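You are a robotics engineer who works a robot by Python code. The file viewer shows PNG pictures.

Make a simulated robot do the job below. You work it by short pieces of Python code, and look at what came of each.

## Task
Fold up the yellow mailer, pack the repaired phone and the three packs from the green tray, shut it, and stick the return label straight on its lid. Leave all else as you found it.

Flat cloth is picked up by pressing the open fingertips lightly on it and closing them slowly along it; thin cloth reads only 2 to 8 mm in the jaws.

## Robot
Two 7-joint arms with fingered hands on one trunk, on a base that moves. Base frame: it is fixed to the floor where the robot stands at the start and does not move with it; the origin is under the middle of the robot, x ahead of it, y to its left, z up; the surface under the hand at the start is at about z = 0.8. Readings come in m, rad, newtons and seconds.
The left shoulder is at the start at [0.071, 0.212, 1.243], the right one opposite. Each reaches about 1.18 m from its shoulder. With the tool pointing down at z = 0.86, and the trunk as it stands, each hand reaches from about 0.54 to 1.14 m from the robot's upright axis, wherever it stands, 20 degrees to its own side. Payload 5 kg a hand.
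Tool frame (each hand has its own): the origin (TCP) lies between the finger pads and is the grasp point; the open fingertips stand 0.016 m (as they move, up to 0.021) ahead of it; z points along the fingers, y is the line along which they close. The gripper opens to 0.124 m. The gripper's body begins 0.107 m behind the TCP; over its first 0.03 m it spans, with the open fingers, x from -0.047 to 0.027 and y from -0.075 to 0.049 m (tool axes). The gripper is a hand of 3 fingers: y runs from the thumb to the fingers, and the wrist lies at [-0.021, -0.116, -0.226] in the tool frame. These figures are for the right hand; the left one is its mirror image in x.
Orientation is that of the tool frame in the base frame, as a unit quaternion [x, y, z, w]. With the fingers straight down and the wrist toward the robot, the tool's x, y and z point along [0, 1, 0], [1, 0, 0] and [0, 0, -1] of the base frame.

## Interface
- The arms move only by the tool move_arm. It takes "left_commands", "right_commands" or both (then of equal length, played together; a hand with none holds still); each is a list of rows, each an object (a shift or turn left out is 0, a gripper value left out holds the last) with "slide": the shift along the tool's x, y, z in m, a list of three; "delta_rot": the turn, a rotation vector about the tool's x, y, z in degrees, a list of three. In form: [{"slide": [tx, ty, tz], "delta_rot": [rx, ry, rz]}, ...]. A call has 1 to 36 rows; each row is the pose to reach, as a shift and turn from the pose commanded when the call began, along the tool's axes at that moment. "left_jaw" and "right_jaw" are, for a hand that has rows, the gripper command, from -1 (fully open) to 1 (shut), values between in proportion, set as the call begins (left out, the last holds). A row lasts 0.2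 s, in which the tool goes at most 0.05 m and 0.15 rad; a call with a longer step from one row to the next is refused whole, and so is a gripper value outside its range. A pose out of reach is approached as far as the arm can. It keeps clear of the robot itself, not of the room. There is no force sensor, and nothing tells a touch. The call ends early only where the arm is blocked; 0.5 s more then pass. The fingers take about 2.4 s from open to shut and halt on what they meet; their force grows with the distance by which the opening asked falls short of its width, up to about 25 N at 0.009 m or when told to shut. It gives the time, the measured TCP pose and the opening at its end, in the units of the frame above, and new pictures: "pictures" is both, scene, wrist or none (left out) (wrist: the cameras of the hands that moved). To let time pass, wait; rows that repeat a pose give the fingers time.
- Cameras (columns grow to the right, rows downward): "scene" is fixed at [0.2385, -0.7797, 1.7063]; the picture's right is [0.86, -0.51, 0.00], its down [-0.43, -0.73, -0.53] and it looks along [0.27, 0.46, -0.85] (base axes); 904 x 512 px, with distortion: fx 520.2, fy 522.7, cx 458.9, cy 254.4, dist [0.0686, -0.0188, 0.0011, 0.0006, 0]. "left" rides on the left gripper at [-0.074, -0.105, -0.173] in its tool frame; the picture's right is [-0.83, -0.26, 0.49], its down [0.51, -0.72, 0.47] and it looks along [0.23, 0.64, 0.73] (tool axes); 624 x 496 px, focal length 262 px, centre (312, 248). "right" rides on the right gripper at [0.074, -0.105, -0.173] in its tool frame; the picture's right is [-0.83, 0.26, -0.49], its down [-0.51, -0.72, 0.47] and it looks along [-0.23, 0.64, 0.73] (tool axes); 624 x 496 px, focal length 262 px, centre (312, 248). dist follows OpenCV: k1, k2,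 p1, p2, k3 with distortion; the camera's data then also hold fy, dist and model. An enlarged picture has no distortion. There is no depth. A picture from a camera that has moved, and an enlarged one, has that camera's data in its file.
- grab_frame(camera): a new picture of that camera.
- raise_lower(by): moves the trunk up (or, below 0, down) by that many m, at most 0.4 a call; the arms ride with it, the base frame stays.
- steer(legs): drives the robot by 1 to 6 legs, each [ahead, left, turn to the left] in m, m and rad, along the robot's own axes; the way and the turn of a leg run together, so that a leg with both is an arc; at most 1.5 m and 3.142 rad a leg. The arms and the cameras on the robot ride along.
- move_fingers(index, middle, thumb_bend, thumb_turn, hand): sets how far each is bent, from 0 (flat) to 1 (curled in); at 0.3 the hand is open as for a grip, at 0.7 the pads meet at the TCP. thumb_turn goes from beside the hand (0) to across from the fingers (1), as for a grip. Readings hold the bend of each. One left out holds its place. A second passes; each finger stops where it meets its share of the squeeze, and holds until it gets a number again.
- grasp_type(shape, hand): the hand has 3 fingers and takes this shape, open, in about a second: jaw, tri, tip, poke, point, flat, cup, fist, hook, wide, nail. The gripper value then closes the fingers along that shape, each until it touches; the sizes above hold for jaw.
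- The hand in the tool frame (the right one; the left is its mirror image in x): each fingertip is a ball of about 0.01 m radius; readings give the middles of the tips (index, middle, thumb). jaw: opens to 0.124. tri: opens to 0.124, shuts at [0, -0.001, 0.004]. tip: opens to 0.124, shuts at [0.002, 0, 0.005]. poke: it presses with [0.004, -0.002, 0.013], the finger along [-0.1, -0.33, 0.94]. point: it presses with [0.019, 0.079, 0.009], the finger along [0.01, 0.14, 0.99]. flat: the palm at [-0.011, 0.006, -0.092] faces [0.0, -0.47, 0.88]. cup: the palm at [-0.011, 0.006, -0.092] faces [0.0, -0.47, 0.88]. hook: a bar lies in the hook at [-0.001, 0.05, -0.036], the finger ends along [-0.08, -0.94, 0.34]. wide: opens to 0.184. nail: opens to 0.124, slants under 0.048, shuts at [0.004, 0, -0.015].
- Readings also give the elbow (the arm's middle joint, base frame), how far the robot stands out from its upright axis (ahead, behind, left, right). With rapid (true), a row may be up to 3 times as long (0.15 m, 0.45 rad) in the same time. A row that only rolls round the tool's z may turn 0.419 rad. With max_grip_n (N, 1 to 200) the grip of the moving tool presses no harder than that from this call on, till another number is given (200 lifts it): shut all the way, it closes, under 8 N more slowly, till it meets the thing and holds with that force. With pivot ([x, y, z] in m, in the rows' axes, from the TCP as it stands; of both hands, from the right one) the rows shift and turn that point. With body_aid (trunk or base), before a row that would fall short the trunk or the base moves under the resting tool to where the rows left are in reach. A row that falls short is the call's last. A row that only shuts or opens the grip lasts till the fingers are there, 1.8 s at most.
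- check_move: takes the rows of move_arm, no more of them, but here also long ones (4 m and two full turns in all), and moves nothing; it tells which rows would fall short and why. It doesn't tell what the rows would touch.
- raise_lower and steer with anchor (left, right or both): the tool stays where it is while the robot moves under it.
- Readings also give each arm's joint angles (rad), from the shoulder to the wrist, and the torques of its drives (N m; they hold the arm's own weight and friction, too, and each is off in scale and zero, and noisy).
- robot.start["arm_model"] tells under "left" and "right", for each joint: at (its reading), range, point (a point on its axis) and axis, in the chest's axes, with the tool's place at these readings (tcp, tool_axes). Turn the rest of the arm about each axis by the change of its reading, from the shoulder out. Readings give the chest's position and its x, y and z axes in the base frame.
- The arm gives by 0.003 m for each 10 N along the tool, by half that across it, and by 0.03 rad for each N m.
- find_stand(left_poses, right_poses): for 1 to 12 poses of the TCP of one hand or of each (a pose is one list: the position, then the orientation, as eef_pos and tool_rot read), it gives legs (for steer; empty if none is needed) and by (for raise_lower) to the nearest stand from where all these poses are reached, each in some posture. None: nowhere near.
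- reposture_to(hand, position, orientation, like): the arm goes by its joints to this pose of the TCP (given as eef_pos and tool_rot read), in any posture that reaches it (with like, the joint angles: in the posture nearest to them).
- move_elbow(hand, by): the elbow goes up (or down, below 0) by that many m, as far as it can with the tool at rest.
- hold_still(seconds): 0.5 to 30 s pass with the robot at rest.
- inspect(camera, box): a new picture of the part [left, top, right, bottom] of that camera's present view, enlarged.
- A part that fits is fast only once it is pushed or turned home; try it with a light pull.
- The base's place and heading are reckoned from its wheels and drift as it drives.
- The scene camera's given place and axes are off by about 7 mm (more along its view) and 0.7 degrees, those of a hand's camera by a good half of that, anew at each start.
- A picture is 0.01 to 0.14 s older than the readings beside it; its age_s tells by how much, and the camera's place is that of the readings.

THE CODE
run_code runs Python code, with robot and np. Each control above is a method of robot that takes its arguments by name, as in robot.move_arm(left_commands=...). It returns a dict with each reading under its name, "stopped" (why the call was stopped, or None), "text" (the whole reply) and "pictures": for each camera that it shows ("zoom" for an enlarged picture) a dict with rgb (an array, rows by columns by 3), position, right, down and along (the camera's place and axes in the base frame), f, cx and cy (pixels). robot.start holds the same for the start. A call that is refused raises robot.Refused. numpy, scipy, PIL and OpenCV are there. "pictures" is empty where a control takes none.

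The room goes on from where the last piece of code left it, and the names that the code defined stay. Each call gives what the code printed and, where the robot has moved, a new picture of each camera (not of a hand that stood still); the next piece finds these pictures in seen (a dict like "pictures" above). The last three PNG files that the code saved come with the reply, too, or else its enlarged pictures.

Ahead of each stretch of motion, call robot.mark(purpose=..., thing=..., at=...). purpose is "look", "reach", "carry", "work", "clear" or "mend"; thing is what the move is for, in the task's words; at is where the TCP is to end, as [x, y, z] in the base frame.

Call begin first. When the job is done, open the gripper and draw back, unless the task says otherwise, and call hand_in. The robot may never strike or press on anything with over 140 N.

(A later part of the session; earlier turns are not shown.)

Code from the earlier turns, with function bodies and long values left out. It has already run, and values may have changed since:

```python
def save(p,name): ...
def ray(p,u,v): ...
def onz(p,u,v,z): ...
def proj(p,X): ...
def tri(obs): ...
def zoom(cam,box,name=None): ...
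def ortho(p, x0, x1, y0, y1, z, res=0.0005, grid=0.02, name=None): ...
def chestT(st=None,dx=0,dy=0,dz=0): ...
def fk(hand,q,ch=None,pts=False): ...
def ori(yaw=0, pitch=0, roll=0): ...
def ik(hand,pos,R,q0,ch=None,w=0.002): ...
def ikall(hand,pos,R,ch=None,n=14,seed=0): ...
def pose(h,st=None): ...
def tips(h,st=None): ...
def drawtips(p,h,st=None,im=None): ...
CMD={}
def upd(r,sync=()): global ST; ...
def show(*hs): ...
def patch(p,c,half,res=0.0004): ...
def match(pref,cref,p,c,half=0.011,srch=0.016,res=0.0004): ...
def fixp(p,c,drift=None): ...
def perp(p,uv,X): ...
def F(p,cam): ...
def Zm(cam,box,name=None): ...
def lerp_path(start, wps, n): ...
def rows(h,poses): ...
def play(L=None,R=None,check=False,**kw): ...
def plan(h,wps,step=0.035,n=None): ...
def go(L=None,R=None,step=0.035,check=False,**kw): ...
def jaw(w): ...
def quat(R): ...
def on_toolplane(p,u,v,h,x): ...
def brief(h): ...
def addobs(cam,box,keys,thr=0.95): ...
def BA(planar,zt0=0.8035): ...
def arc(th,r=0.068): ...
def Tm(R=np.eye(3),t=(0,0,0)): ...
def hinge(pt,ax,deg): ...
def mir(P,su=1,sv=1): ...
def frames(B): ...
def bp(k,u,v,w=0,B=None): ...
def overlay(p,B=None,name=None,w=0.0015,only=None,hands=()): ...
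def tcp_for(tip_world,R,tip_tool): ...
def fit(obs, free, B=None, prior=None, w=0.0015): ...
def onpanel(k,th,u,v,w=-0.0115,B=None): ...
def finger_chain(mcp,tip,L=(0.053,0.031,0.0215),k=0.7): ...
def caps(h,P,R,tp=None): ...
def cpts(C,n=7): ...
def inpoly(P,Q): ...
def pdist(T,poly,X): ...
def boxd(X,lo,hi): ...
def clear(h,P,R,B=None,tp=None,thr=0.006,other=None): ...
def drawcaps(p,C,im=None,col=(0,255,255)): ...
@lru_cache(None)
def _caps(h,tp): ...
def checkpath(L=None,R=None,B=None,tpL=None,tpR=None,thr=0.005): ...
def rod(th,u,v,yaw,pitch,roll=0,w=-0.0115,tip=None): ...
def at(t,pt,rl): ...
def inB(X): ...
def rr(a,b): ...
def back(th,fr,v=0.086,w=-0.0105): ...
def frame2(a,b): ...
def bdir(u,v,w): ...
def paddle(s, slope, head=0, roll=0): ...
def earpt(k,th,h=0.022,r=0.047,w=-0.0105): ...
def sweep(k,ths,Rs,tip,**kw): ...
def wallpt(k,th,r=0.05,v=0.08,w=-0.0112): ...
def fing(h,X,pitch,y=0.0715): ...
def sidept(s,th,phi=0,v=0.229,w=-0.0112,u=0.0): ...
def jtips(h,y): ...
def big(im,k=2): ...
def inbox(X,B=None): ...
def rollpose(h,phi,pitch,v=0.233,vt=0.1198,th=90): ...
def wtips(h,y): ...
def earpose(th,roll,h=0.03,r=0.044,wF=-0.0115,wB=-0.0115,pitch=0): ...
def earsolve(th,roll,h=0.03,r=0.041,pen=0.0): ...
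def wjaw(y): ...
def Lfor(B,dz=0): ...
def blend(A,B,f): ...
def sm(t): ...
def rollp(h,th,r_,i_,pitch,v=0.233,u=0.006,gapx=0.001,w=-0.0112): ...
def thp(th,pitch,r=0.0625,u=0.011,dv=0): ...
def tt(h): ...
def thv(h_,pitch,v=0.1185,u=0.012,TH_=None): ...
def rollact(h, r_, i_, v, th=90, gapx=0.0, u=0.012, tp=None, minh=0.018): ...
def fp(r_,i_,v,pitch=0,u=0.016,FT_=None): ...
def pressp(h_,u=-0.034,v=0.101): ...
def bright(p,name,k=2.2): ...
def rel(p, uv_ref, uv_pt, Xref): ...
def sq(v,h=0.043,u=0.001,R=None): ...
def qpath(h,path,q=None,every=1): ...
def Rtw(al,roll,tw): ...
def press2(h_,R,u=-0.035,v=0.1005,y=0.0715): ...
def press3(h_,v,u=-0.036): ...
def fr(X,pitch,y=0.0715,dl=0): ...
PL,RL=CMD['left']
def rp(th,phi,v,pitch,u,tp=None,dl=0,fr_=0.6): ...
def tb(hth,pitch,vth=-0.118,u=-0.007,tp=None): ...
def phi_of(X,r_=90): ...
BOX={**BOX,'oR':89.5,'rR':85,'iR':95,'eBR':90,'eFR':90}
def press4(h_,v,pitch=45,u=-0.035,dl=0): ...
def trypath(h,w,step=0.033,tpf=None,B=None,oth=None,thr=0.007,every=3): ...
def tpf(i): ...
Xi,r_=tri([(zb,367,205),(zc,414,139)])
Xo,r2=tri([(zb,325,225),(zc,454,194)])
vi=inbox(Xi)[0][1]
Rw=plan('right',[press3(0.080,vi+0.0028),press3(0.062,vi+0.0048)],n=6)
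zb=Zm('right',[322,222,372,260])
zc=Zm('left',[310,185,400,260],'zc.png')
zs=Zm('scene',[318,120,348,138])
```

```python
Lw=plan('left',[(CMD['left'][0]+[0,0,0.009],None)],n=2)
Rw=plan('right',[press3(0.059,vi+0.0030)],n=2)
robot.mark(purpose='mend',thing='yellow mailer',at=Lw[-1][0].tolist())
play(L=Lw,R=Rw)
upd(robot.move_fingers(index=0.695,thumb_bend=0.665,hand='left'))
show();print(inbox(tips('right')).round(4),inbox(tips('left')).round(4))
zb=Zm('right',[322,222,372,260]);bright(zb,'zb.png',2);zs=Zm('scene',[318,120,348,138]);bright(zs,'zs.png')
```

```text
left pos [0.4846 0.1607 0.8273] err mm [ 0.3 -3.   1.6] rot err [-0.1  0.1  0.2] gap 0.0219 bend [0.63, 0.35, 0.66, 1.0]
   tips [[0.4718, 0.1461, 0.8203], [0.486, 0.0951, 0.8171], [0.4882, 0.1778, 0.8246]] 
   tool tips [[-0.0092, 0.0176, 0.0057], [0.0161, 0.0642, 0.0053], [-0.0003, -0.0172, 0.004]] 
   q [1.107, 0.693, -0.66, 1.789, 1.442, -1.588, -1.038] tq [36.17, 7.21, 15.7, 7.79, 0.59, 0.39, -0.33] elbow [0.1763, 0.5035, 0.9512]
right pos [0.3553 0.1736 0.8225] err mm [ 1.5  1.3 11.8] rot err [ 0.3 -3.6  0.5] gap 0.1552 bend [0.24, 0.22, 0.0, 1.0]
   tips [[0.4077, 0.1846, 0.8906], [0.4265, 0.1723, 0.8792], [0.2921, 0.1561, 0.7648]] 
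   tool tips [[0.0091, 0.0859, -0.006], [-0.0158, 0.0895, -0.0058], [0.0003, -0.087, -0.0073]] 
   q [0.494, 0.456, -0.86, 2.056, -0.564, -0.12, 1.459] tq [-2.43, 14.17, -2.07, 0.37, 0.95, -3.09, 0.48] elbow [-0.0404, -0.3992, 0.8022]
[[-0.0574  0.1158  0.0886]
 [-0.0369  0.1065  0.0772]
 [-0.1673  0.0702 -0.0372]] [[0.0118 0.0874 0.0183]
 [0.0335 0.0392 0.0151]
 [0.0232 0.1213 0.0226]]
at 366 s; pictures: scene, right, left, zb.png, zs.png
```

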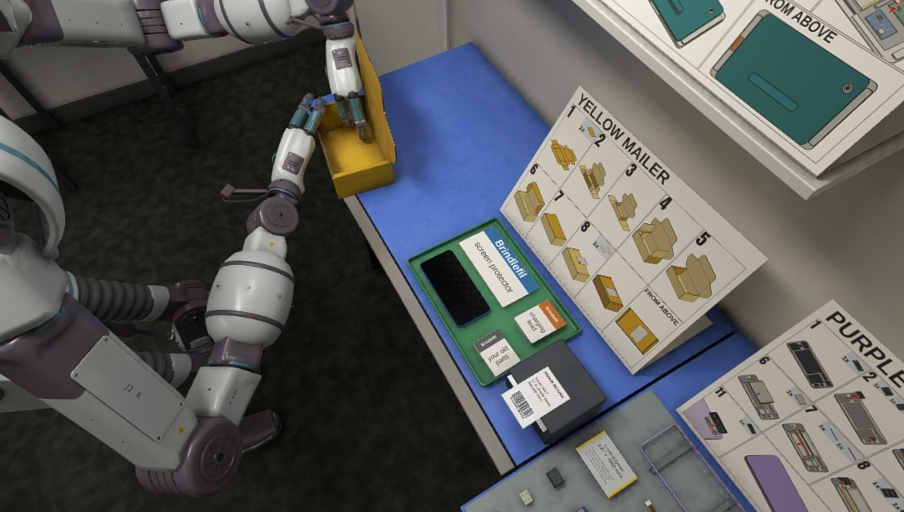

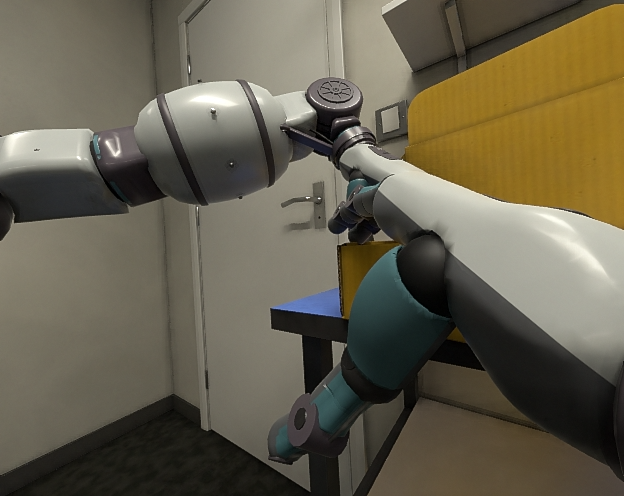

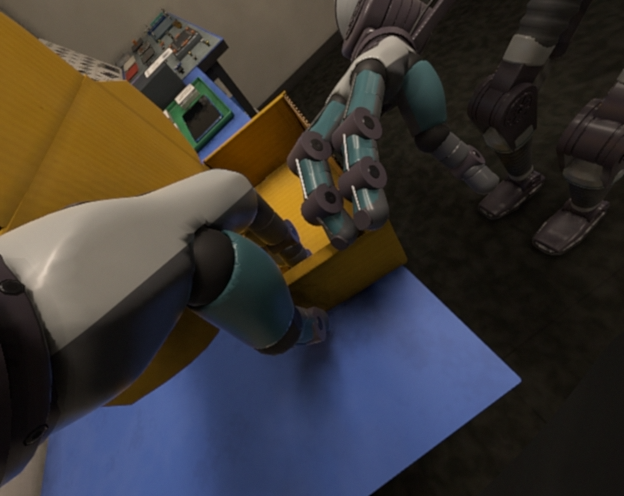

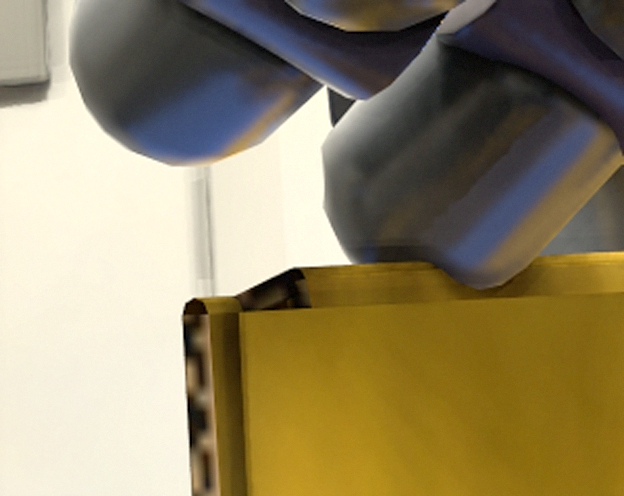

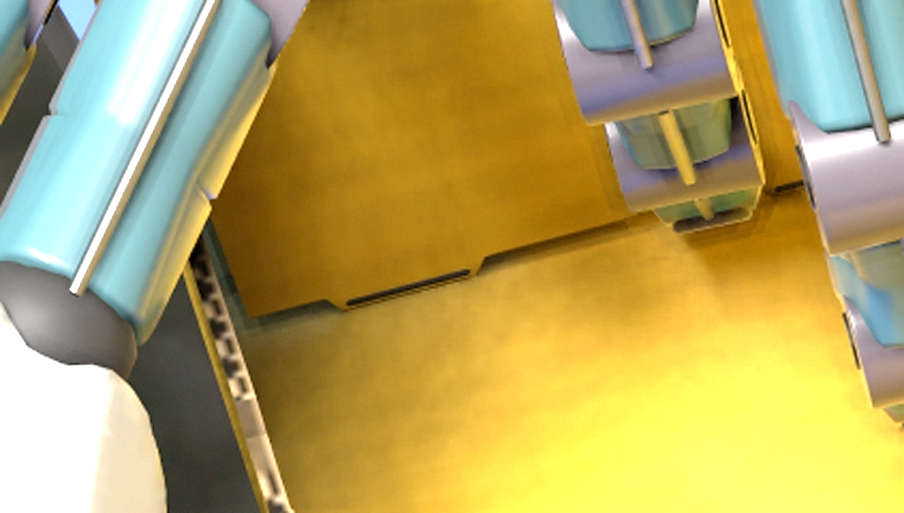

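```python
Rw=plan('right',[press3(0.065,vi+0.0022)],n=2)
Lw=plan('left',[(CMD['left'][0]+[0,0.001,0],RL)],n=2)
robot.mark(purpose='mend',thing='yellow mailer',at=Lw[-1][0].tolist())
play(L=Lw+[Lw[-1]]*10,R=Rw,left_jaw=1.0,max_grip_n=200)
show();print(inbox(tips('right')).round(4),inbox(tips('left')).round(4))
zb=Zm('right',[322,222,372,260]);bright(zb,'zb.png',2);zs=Zm('scene',[318,120,348,138]);bright(zs,'zs.png')
```

```text
left pos [0.4834 0.1635 0.8252] err mm [-0.9 -1.2 -0.5] rot err [0.  0.1 0.2] gap 0.0189 bend [0.63, 0.61, 0.64, 1.0]
   tips [[0.4705, 0.1484, 0.8195], [0.4923, 0.1375, 0.821], [0.4877, 0.1834, 0.8211]] 
   tool tips [[-0.0092, 0.0176, 0.0057], [0.0145, 0.0233, 0.0042], [-0.0003, -0.0203, 0.0041]] 
   q [1.079, 0.696, -0.623, 1.768, 1.503, -1.567, -1.08] tq [36.26, 7.78, 14.21, 8.43, 0.93, 0.51, -0.39] elbow [0.1672, 0.5005, 0.9467]
right pos [0.356  0.173  0.8259] err mm [2.4 1.5 9.2] rot err [ 0.1 -2.9  0.7] gap 0.1551 bend [0.24, 0.24, 0.0, 1.0]
   tips [[0.4092, 0.1844, 0.8933], [0.4262, 0.1729, 0.8779], [0.2922, 0.1551, 0.7691]] 
   tool tips [[0.0091, 0.0859, -0.006], [-0.0164, 0.0857, -0.004], [0.0003, -0.087, -0.0073]] 
   q [0.51, 0.471, -0.876, 2.07, -0.546, -0.141, 1.463] tq [-1.38, 13.65, -0.7, 2.53, 0.8, -2.44, 0.48] elbow [-0.0348, -0.403, 0.8043]
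[[-0.0559  0.1158  0.0913]
 [-0.0374  0.107   0.0759]
 [-0.1671  0.0692 -0.0329]] [[0.0101 0.0895 0.0175]
 [0.0333 0.0821 0.019 ]
 [0.0218 0.1267 0.0191]]
at 370 s; pictures: scene, right, left, zb.png, zs.png
```

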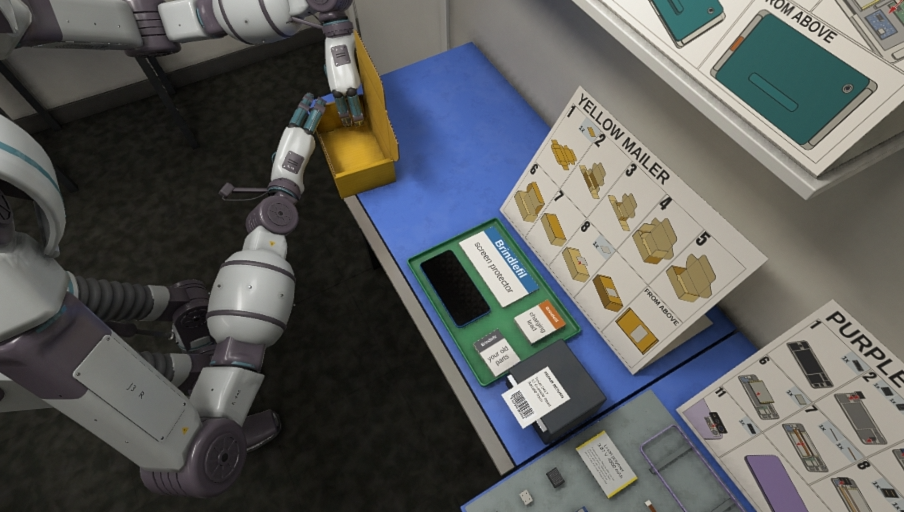

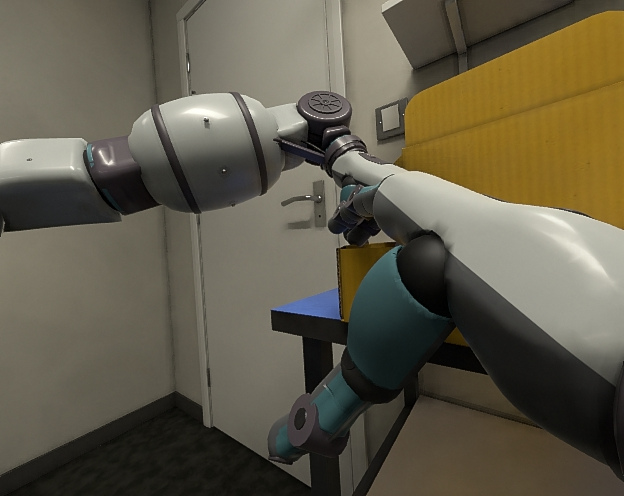

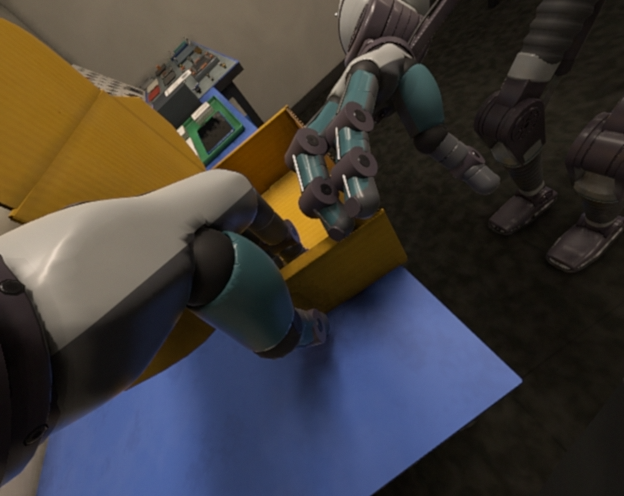

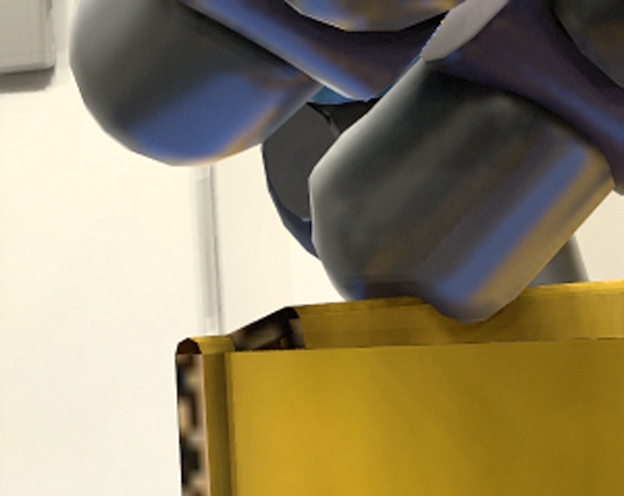

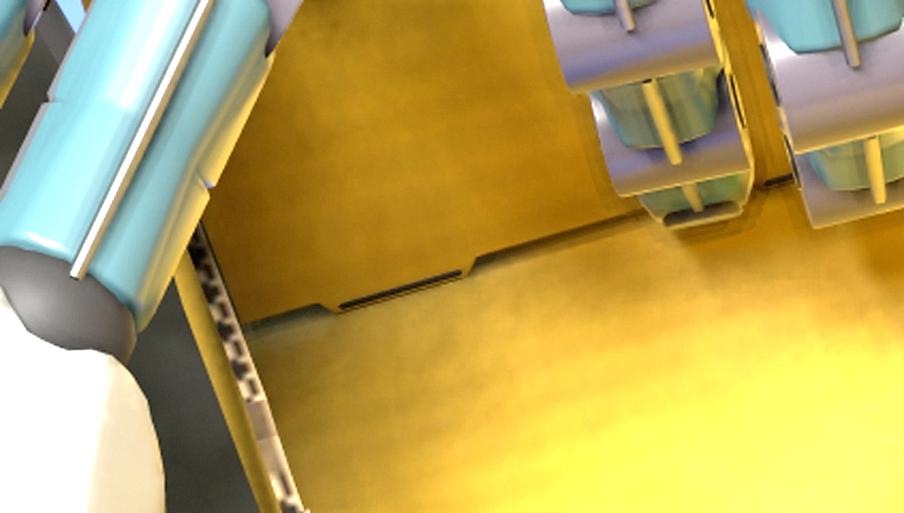

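```python
upd(robot.hold_still(seconds=1.5))
show();print(inbox(tips('right')).round(4),inbox(tips('left')).round(4))
zb=Zm('right',[322,222,372,260]);bright(zb,'zb.png',2);zs=Zm('scene',[318,120,348,138]);bright(zs,'zs.png')
```

```text
left pos [0.4834 0.1635 0.8249] err mm [-0.9 -1.2 -0.8] rot err [ 0.1 -0.   0.2] gap 0.0099 bend [0.68, 0.7, 0.67, 1.0]
   tips [[0.4733, 0.1528, 0.8199], [0.495, 0.1482, 0.8221], [0.486, 0.1741, 0.8227]] 
   tool tips [[-0.0074, 0.0127, 0.005], [0.0147, 0.0123, 0.0028], [0.0002, -0.0109, 0.0022]] 
   q [1.079, 0.698, -0.623, 1.768, 1.503, -1.567, -1.082] tq [38.88, 6.21, 16.77, 9.35, 1.77, 1.46, -0.13] elbow [0.1677, 0.5019, 0.9484]
right pos [0.3538 0.1714 0.824 ] err mm [ 0.2 -0.1  7.3] rot err [ 0.1 -2.7  0.4] gap 0.1551 bend [0.24, 0.24, 0.0, 1.0]
   tips [[0.4073, 0.1825, 0.8912], [0.4248, 0.1713, 0.8778], [0.2897, 0.1539, 0.7674]] 
   tool tips [[0.0091, 0.0859, -0.006], [-0.0155, 0.0876, -0.0044], [0.0003, -0.087, -0.0073]] 
   q [0.501, 0.468, -0.871, 2.07, -0.548, -0.141, 1.463] tq [2.9, 9.8, 0.9, 4.8, 0.5, -2.34, 0.41] elbow [-0.0417, -0.4013, 0.8048]
[[-0.0575  0.1136  0.0892]
 [-0.0385  0.1052  0.0758]
 [-0.1694  0.0676 -0.0346]] [[0.0123 0.0943 0.0179]
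 [0.0344 0.0931 0.0201]
 [0.0216 0.1173 0.0207]]
at 372 s; pictures: scene, left, zb.png, zs.png
```

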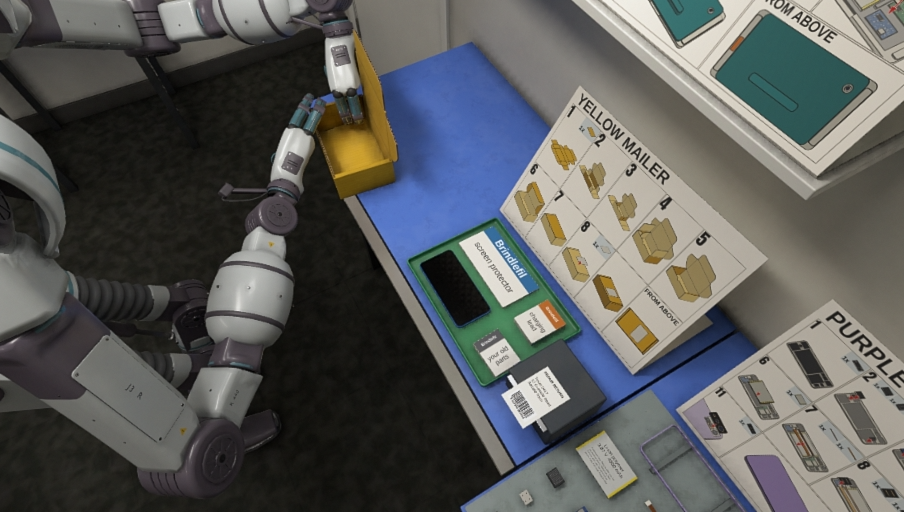

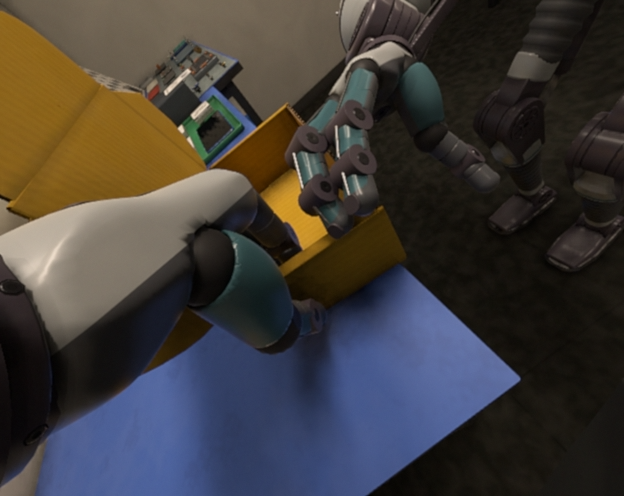

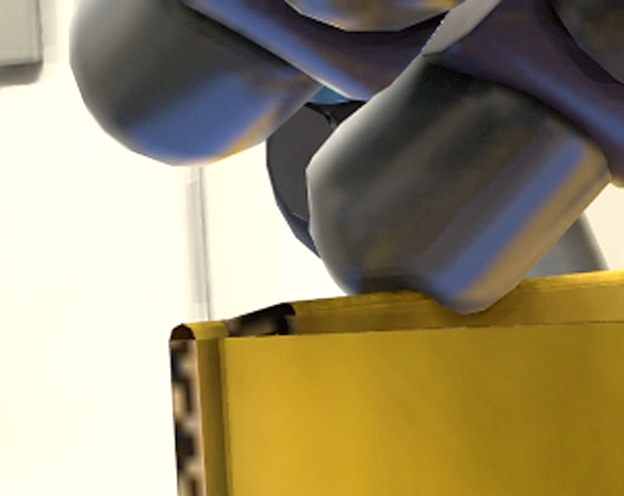

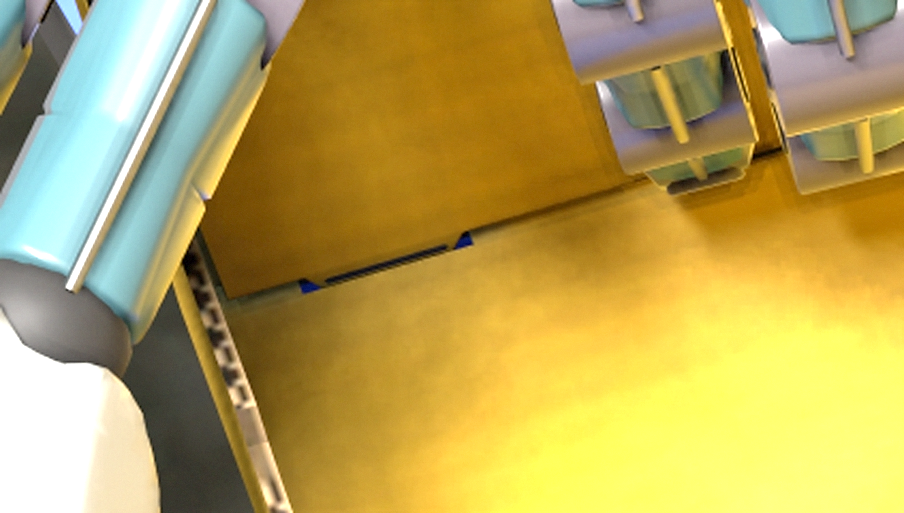

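```python
Rw=plan('right',[press3(0.060,vi-0.003)],n=3)
robot.mark(purpose='mend',thing='yellow mailer',at=Rw[-1][0].tolist())
play(L=[CMD['left']]*4,R=Rw,left_jaw=jaw(0.028))
show();print(inbox(tips('right')).round(4),inbox(tips('left')).round(4))
zb=Zm('right',[322,222,372,260]);bright(zb,'zb.png',2);zs=Zm('scene',[318,120,348,138]);bright(zs,'zs.png');zc=Zm('left',[310,185,400,260],'zc.png')
```

```text
left pos [0.4845 0.1638 0.8264] err mm [ 0.2 -0.9  0.7] rot err [ 0.1 -0.   0.2] gap 0.0277 bend [0.61, 0.61, 0.61, 1.0]
   tips [[0.4714, 0.1424, 0.8218], [0.4947, 0.1379, 0.8211], [0.4901, 0.1864, 0.824]] 
   tool tips [[-0.008, 0.0238, 0.0046], [0.0158, 0.023, 0.0053], [0.0004, -0.0233, 0.0024]] 
   q [1.08, 0.698, -0.623, 1.768, 1.503, -1.569, -1.082] tq [36.27, 8.43, 14.6, 9.2, 1.9, 0.65, -0.34] elbow [0.1677, 0.5019, 0.9484]
right pos [0.3535 0.1668 0.8217] err mm [ 0.7  0.4 10. ] rot err [ 0.1 -3.   0.9] gap 0.1551 bend [0.24, 0.22, 0.0, 1.0]
   tips [[0.4065, 0.1784, 0.8892], [0.4243, 0.1659, 0.8785], [0.2899, 0.1486, 0.7647]] 
   tool tips [[0.0091, 0.0859, -0.006], [-0.0149, 0.0893, -0.0068], [0.0003, -0.087, -0.0073]] 
   q [0.497, 0.475, -0.864, 2.063, -0.548, -0.119, 1.461] tq [1.03, 12.8, 1.86, 2.39, 0.72, -3.12, 0.53] elbow [-0.0411, -0.4059, 0.8084]
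[[-0.0576  0.1095  0.0872]
 [-0.0381  0.0998  0.0765]
 [-0.1684  0.0624 -0.0373]] [[0.0119 0.0837 0.0198]
 [0.0357 0.0828 0.0191]
 [0.0238 0.1301 0.022 ]]
at 373 s; pictures: scene, right, left, zb.png, zs.png, zc.png
```

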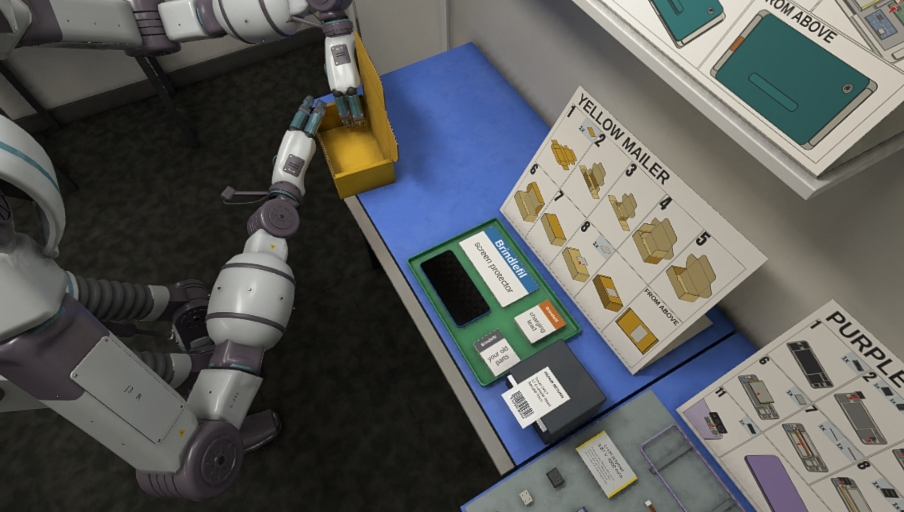

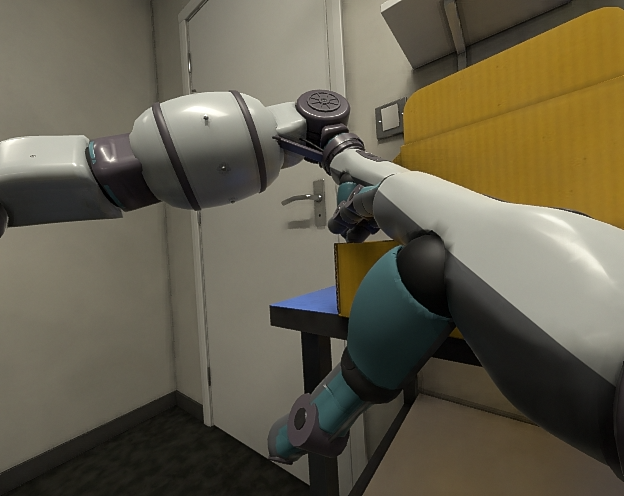

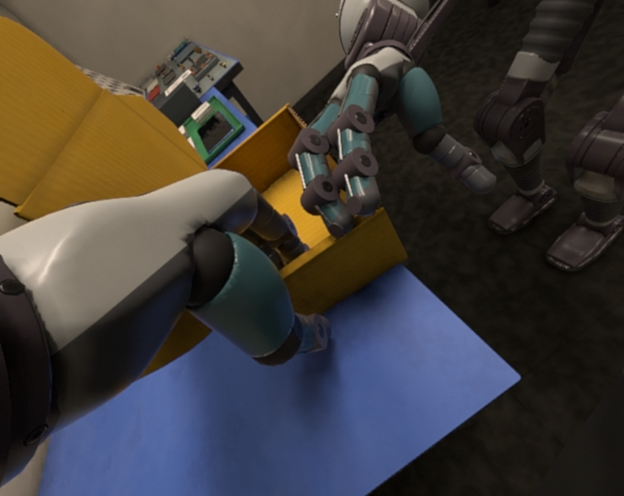

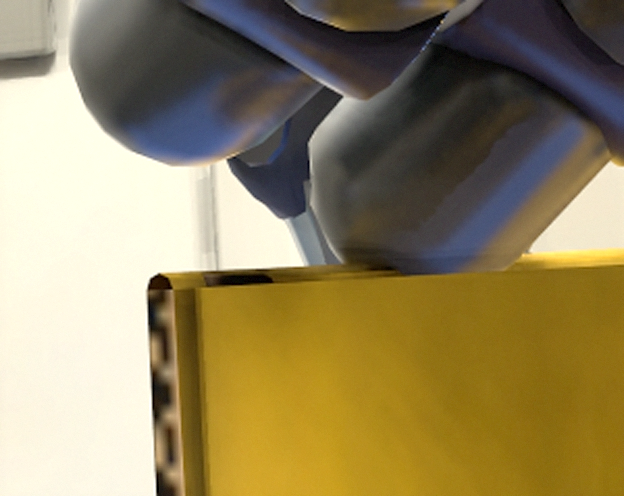

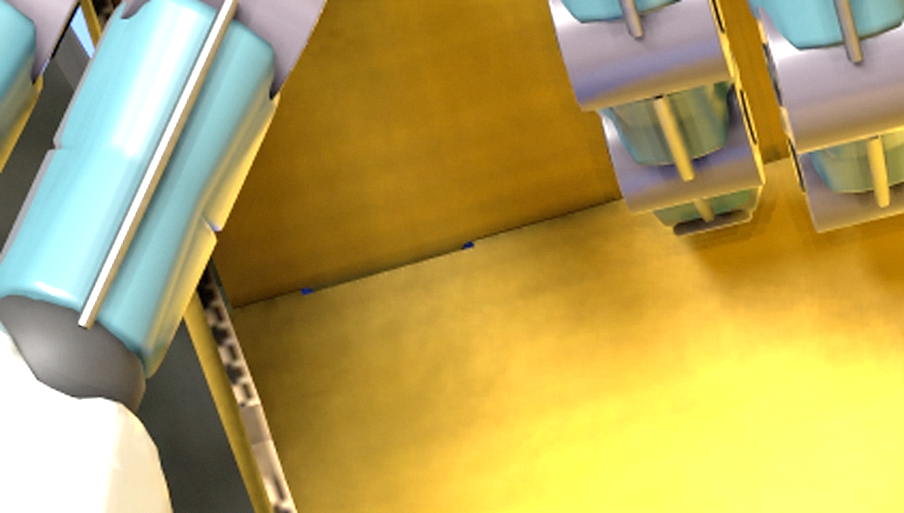

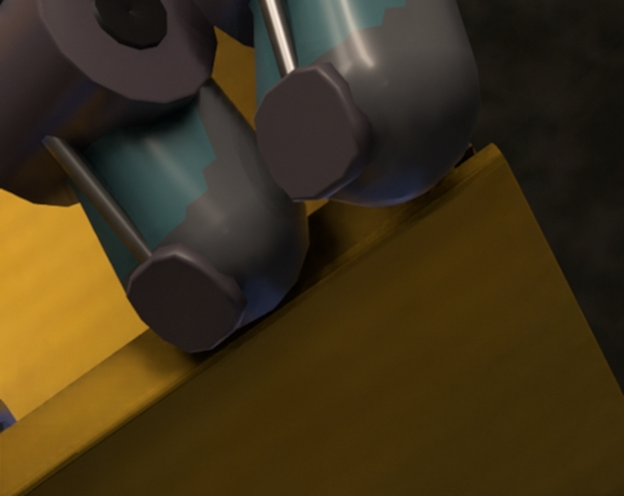

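```python
Rw=plan('right',[press3(0.085,vi-0.002),press3(0.125,vi-0.015,-0.045)],n=6)
robot.mark(purpose='clear',thing='yellow mailer',at=Rw[-1][0].tolist())
play(R=Rw)
show('right');print(inbox(tips('right')).round(4),inbox(tips('left')).round(4))
zb=Zm('right',[305,265,365,315],'zb.png');zs=Zm('scene',[318,120,348,138]);bright(zs,'zs.png');zc=Zm('left',[330,180,410,245],'zc.png')
```

```text
right pos [0.3421 0.1544 0.8757] err mm [-0.  -1.5 -1. ] rot err [ 0.1 -0.   0.1] gap 0.1552 bend [0.24, 0.23, 0.0, 1.0]
   tips [[0.3988, 0.1651, 0.9403], [0.4142, 0.1534, 0.926], [0.2753, 0.1372, 0.8222]] 
   tool tips [[0.0091, 0.0859, -0.006], [-0.015, 0.0865, -0.0051], [0.0003, -0.087, -0.0073]] 
   q [0.579, 0.559, -0.935, 2.213, -0.464, -0.305, 1.492] tq [13.98, 6.03, 8.59, 17.32, -0.42, 1.23, 0.35] elbow [-0.0083, -0.4408, 0.8276]
[[-0.0633  0.0952  0.1383]
 [-0.0462  0.0859  0.124 ]
 [-0.1811  0.0489  0.0202]] [[0.0119 0.0839 0.0189]
 [0.0361 0.0832 0.0184]
 [0.0232 0.1315 0.0207]]
at 375 s; pictures: scene, right, zb.png, zs.png, zc.png
```

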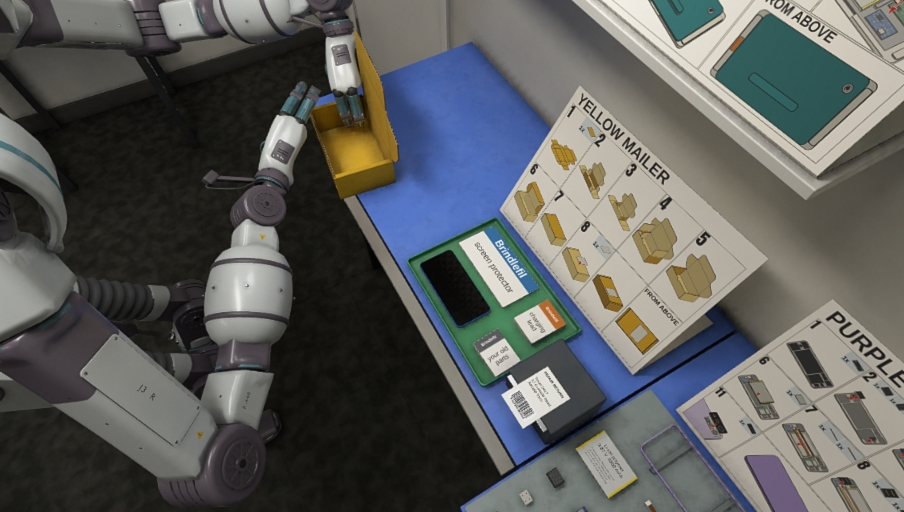

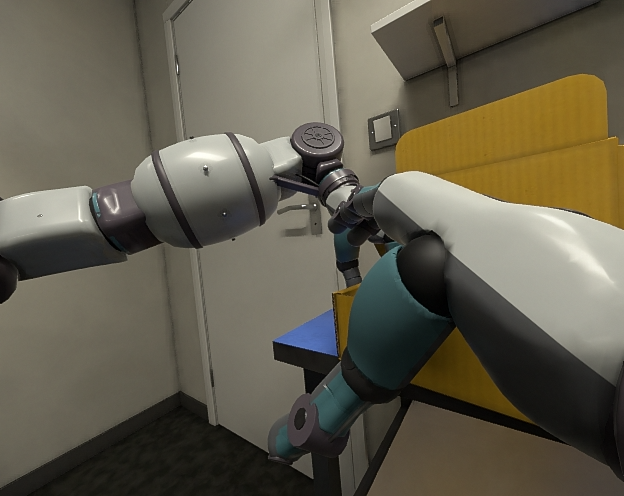

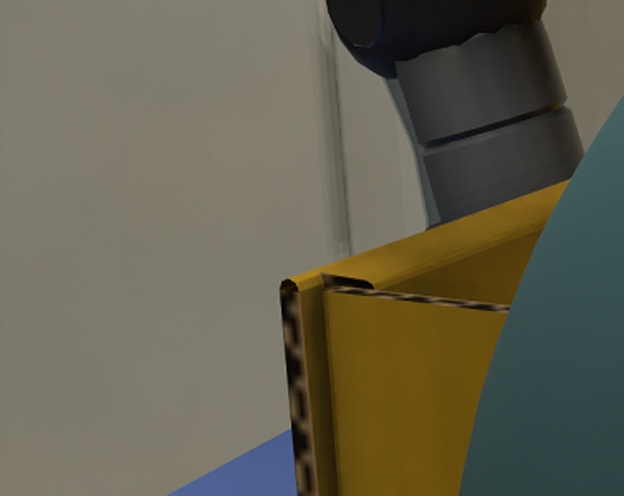

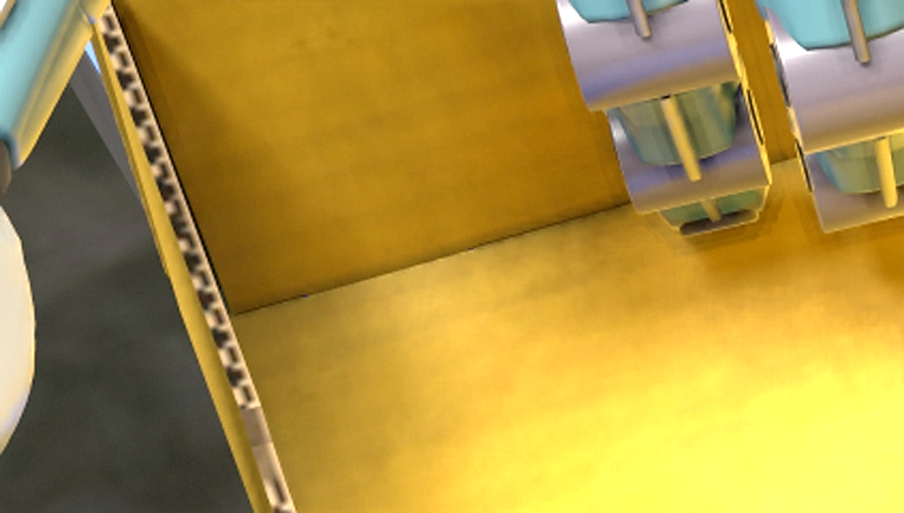

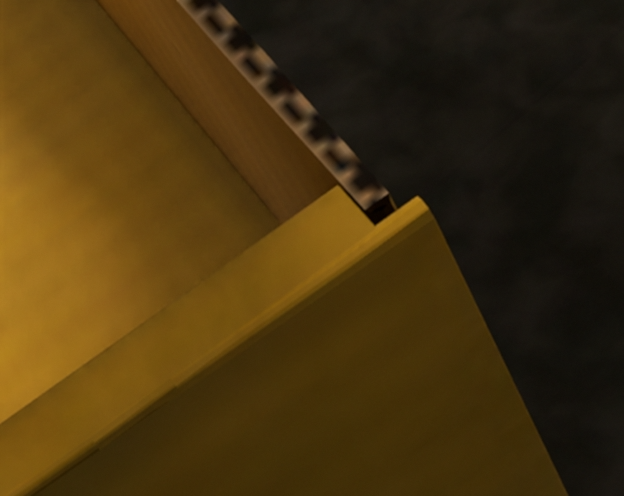

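```python
zt=Zm('scene',[395,205,600,400],'zt.png')
ortho(zt,0.40,0.66,-0.57,-0.23,0.809,res=0.00035,name='o1.png')
zl3=Zm('left',[275,125,335,175]);bright(zl3,'c.png')
```

```text
at 375 s; pictures: zt.png, o1.png, c.png
```

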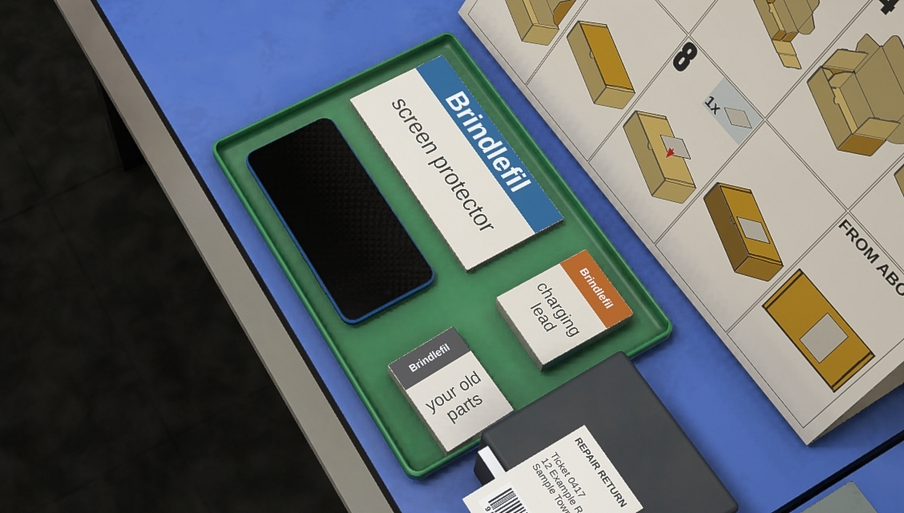

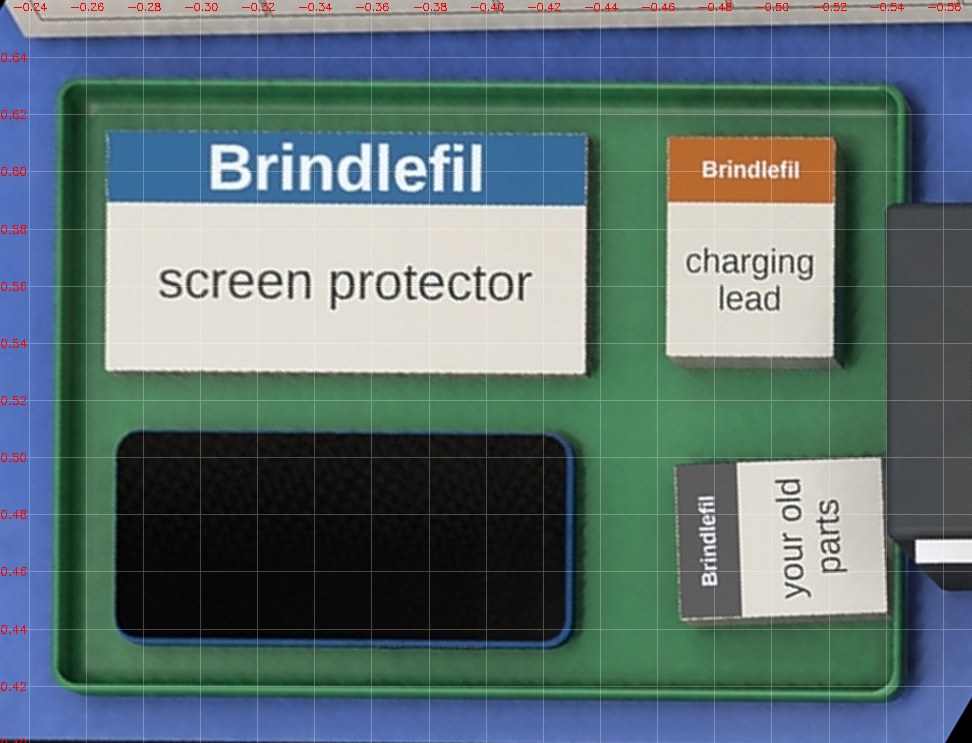

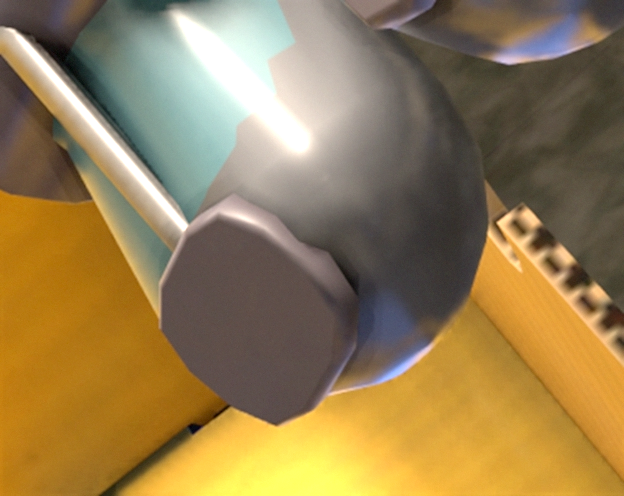

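```python
BT={**BOX,'x':0.52,'y':0.02,'yaw':0,'F':90,'B':89,'lid':0,'oL':90,'rL':90,'iL':90,'oR':90,'rR':88,'iR':92}
for y in(0.046,0.049,0.051,0.054):
  for hh in(0.0115,0.02,0.03):
    for pitch in(0,5):
        R=ori(0,pitch);tp=np.array(wtips('right',y));P=tcp_for(bp('base',0,0,hh,BT),R,[0,0,0.0045])
        print(y,hh,pitch,{k:v for k,v in clear('right',P,R,BT,tp,0.003).items() if 'base' not in k and 'table' not in k})
```

```text
@lru_cache(None)
0.046 0.0115 0 {'th1b~F': 0.8, 'th2~F': -7.2, 'th3~F': -5.5, 'idx1~B': -7.4, 'idx2~B': -6.9, 'idx3~B': -3.7, 'mid1~B': -7.4, 'mid2~B': -6.9, 'mid3~B': -3.7, 'idx1~lid': -4.8, 'idx2~lid': -4.3, 'mid1~lid': -4.8, 'mid2~lid': -4.3}
0.046 0.0115 5 {'th1b~F': -4.5, 'th2~F': -9.5, 'th3~F': -7.6, 'idx1~B': -2.7, 'idx2~B': -2.9, 'idx3~B': -1.7, 'mid1~B': -2.7, 'mid2~B': -2.9, 'mid3~B': -1.7, 'idx1~lid': -2.6, 'idx2~lid': -2.1, 'mid1~lid': -2.6, 'mid2~lid': -2.1}
0.046 0.02 0 {'th2~F': -7.2, 'th3~F': -5.5, 'idx1~B': -6.8, 'idx2~B': -6.4, 'idx3~B': -3.5, 'mid1~B': -6.8, 'mid2~B': -6.4, 'mid3~B': -3.5, 'idx1~lid': -7.2, 'idx2~lid': -6.7, 'mid1~lid': -7.2, 'mid2~lid': -6.7}
0.046 0.02 5 {'th1b~F': 1.2, 'th2~F': -9.4, 'th3~F': -7.6, 'idx1~B': -0.5, 'idx2~B': -2.7, 'idx3~B': -1.5, 'mid1~B': -0.5, 'mid2~B': -2.7, 'mid3~B': -1.5, 'idx1~lid': -2.5, 'idx2~lid': -2.2, 'mid1~lid': -2.5, 'mid2~lid': -2.2}
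0.046 0.03 0 {'th2~F': -7.2, 'th3~F': -5.5, 'idx1~B': 0.4, 'idx2~B': -5.6, 'idx3~B': -3.3, 'mid1~B': 0.4, 'mid2~B': -5.6, 'mid3~B': -3.3, 'idx1~lid': -7.1, 'idx2~lid': -6.6, 'mid1~lid': -7.1, 'mid2~lid': -6.6}
0.046 0.03 5 {'th2~F': -9.3, 'th3~F': -7.6, 'idx2~B': -2.5, 'idx3~B': -1.3, 'mid2~B': -2.5, 'mid3~B': -1.3, 'idx1~lid': -2.4, 'idx2~lid': -2.2, 'mid1~lid': -2.4, 'mid2~lid': -2.2}
0.049 0.0115 0 {'th1b~F': 0.4, 'th2~F': -9.1, 'th3~F': -7.4, 'idx1~B': -8.3, 'idx2~B': -7.8, 'idx3~B': -5.7, 'mid1~B': -8.3, 'mid2~B': -7.8, 'mid3~B': -5.7, 'idx1~lid': -5.7, 'idx2~lid': -5.2, 'mid1~lid': -5.7, 'mid2~lid': -5.2}
0.049 0.0115 5 {'th1b~F': -4.8, 'th2~F': -11.2, 'th3~F': -9.5, 'idx1~B': -3.6, 'idx2~B': -4.9, 'idx3~B': -3.7, 'mid1~B': -3.6, 'mid2~B': -4.9, 'mid3~B': -3.7, 'idx1~lid': -3.5, 'idx2~lid': -3.0, 'mid1~lid': -3.5, 'mid2~lid': -3.0}
0.049 0.02 0 {'th2~F': -9.1, 'th3~F': -7.4, 'idx1~B': -7.5, 'idx2~B': -7.5, 'idx3~B': -5.5, 'mid1~B': -7.5, 'mid2~B': -7.5, 'mid3~B': -5.5, 'idx1~lid': -8.2, 'idx2~lid': -7.7, 'mid1~lid': -8.2, 'mid2~lid': -7.7}
0.049 0.02 5 {'th1b~F': 1.1, 'th2~F': -11.2, 'th3~F': -9.5, 'idx1~B': -1.0, 'idx2~B': -4.7, 'idx3~B': -3.5, 'mid1~B': -1.0, 'mid2~B': -4.7, 'mid3~B': -3.5, 'idx1~lid': -3.4, 'idx2~lid': -3.2, 'mid1~lid': -3.4, 'mid2~lid': -3.2}
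0.049 0.03 0 {'th2~F': -9.1, 'th3~F': -7.4, 'idx1~B': 0.4, 'idx2~B': -7.0, 'idx3~B': -5.4, 'mid1~B': 0.4, 'mid2~B': -7.0, 'mid3~B': -5.4, 'idx1~lid': -8.0, 'idx2~lid': -7.5, 'mid1~lid': -8.0, 'mid2~lid': -7.5}
0.049 0.03 5 {'th2~F': -11.2, 'th3~F': -9.5, 'idx2~B': -4.5, 'idx3~B': -3.3, 'mid2~B': -4.5, 'mid3~B': -3.3, 'idx1~lid': -3.3, 'idx2~lid': -3.6, 'mid1~lid': -3.3, 'mid2~lid': -3.6}
0.051 0.0115 0 {'th1b~F': 0.2, 'th2~F': -10.3, 'th3~F': -8.6, 'idx1~B': -8.7, 'idx2~B': -8.2, 'idx3~B': -6.9, 'mid1~B': -8.7, 'mid2~B': -8.2, 'mid3~B': -6.9, 'idx1~lid': -6.1, 'idx2~lid': -5.6, 'mid1~lid': -6.1, 'mid2~lid': -5.6}
0.051 0.0115 5 {'th1b~F': -4.9, 'th2~F': -12.4, 'th3~F': -10.7, 'idx1~B': -4.0, 'idx2~B': -6.1, 'idx3~B': -4.9, 'mid1~B': -4.0, 'mid2~B': -6.1, 'mid3~B': -4.9, 'idx1~lid': -3.9, 'idx2~lid': -3.4, 'mid1~lid': -3.9, 'mid2~lid': -3.4}
0.051 0.02 0 {'th2~F': -10.3, 'th3~F': -8.6, 'idx1~B': -7.8, 'idx2~B': -8.1, 'idx3~B': -6.8, 'mid1~B': -7.8, 'mid2~B': -8.1, 'mid3~B': -6.8, 'idx1~lid': -8.6, 'idx2~lid': -8.1, 'mid1~lid': -8.6, 'mid2~lid': -8.1}
0.051 0.02 5 {'th1b~F': 1.0, 'th2~F': -12.4, 'th3~F': -10.7, 'idx1~B': -1.2, 'idx2~B': -5.9, 'idx3~B': -4.7, 'mid1~B': -1.2, 'mid2~B': -5.9, 'mid3~B': -4.7, 'idx1~lid': -3.8, 'idx2~lid': -3.8, 'mid1~lid': -3.8, 'mid2~lid': -3.8}
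0.051 0.03 0 {'th2~F': -10.3, 'th3~F': -8.6, 'idx1~B': 0.3, 'idx2~B': -7.8, 'idx3~B': -6.6, 'mid1~B': 0.3, 'mid2~B': -7.8, 'mid3~B': -6.6, 'idx1~lid': -8.4, 'idx2~lid': -7.9, 'mid1~lid': -8.4, 'mid2~lid': -7.9}
0.051 0.03 5 {'th2~F': -12.4, 'th3~F': -10.7, 'idx2~B': -5.7, 'idx3~B': -4.5, 'mid2~B': -5.7, 'mid3~B': -4.5, 'idx1~lid': -3.7, 'idx2~lid': -4.5, 'mid1~lid': -3.7, 'mid2~lid': -4.5}
0.054 0.0115 0 {'th1b~F': -0.1, 'th2~F': -11.8, 'th3~F': -10.1, 'idx1~B': -9.6, 'idx2~B': -10.1, 'idx3~B': -8.9, 'mid1~B': -9.6, 'mid2~B': -10.1, 'mid3~B': -8.9, 'idx1~lid': -7.0, 'idx2~lid': -6.5, 'mid1~lid': -7.0, 'mid2~lid': -6.5}
0.054 0.0115 5 {'th1b~F': -5.0, 'th2~F': -13.9, 'th3~F': -12.2, 'idx1~B': -4.8, 'idx2~B': -8.0, 'idx3~B': -6.8, 'mid1~B': -4.8, 'mid2~B': -8.0, 'mid3~B': -6.8, 'idx1~lid': -4.8, 'idx2~lid': -4.3, 'mid1~lid': -4.8, 'mid2~lid': -4.3}
0.054 0.02 0 {'th2~F': -11.8, 'th3~F': -10.1, 'idx1~B': -8.3, 'idx2~B': -10.0, 'idx3~B': -8.8, 'mid1~B': -8.3, 'mid2~B': -10.0, 'mid3~B': -8.8, 'idx1~lid': -9.5, 'idx2~lid': -9.0, 'mid1~lid': -9.5, 'mid2~lid': -9.0}
0.054 0.02 5 {'th1b~F': 1.0, 'th2~F': -13.9, 'th3~F': -12.2, 'idx1~B': -1.5, 'idx2~B': -7.9, 'idx3~B': -6.7, 'mid1~B': -1.5, 'mid2~B': -7.9, 'mid3~B': -6.7, 'idx1~lid': -4.7, 'idx2~lid': -5.1, 'mid1~lid': -4.7, 'mid2~lid': -5.1}
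0.054 0.03 0 {'th2~F': -11.8, 'th3~F': -10.1, 'idx1~B': 0.4, 'idx2~B': -9.8, 'idx3~B': -8.6, 'mid1~B': 0.4, 'mid2~B': -9.8, 'mid3~B': -8.6, 'idx1~lid': -9.3, 'idx2~lid': -9.1, 'mid1~lid': -9.3, 'mid2~lid': -9.1}
0.054 0.03 5 {'th2~F': -13.9, 'th3~F': -12.2, 'idx2~B': -7.7, 'idx3~B': -6.5, 'mid2~B': -7.7, 'mid3~B': -6.5, 'idx1~lid': -4.5, 'idx2~lid': -6.0, 'idx3~lid': 2.0, 'mid1~lid': -4.5, 'mid2~lid': -6.0, 'mid3~lid': 2.0}
at 375 s; pictures: none, as the robot has not moved
```

```python
zs3=Zm('scene',[305,95,425,210],'a.png');zl2=Zm('left',[180,70,440,300],'c.png')
```

```text
@lru_cache(None)
at 375 s; pictures: a.png, c.png
```

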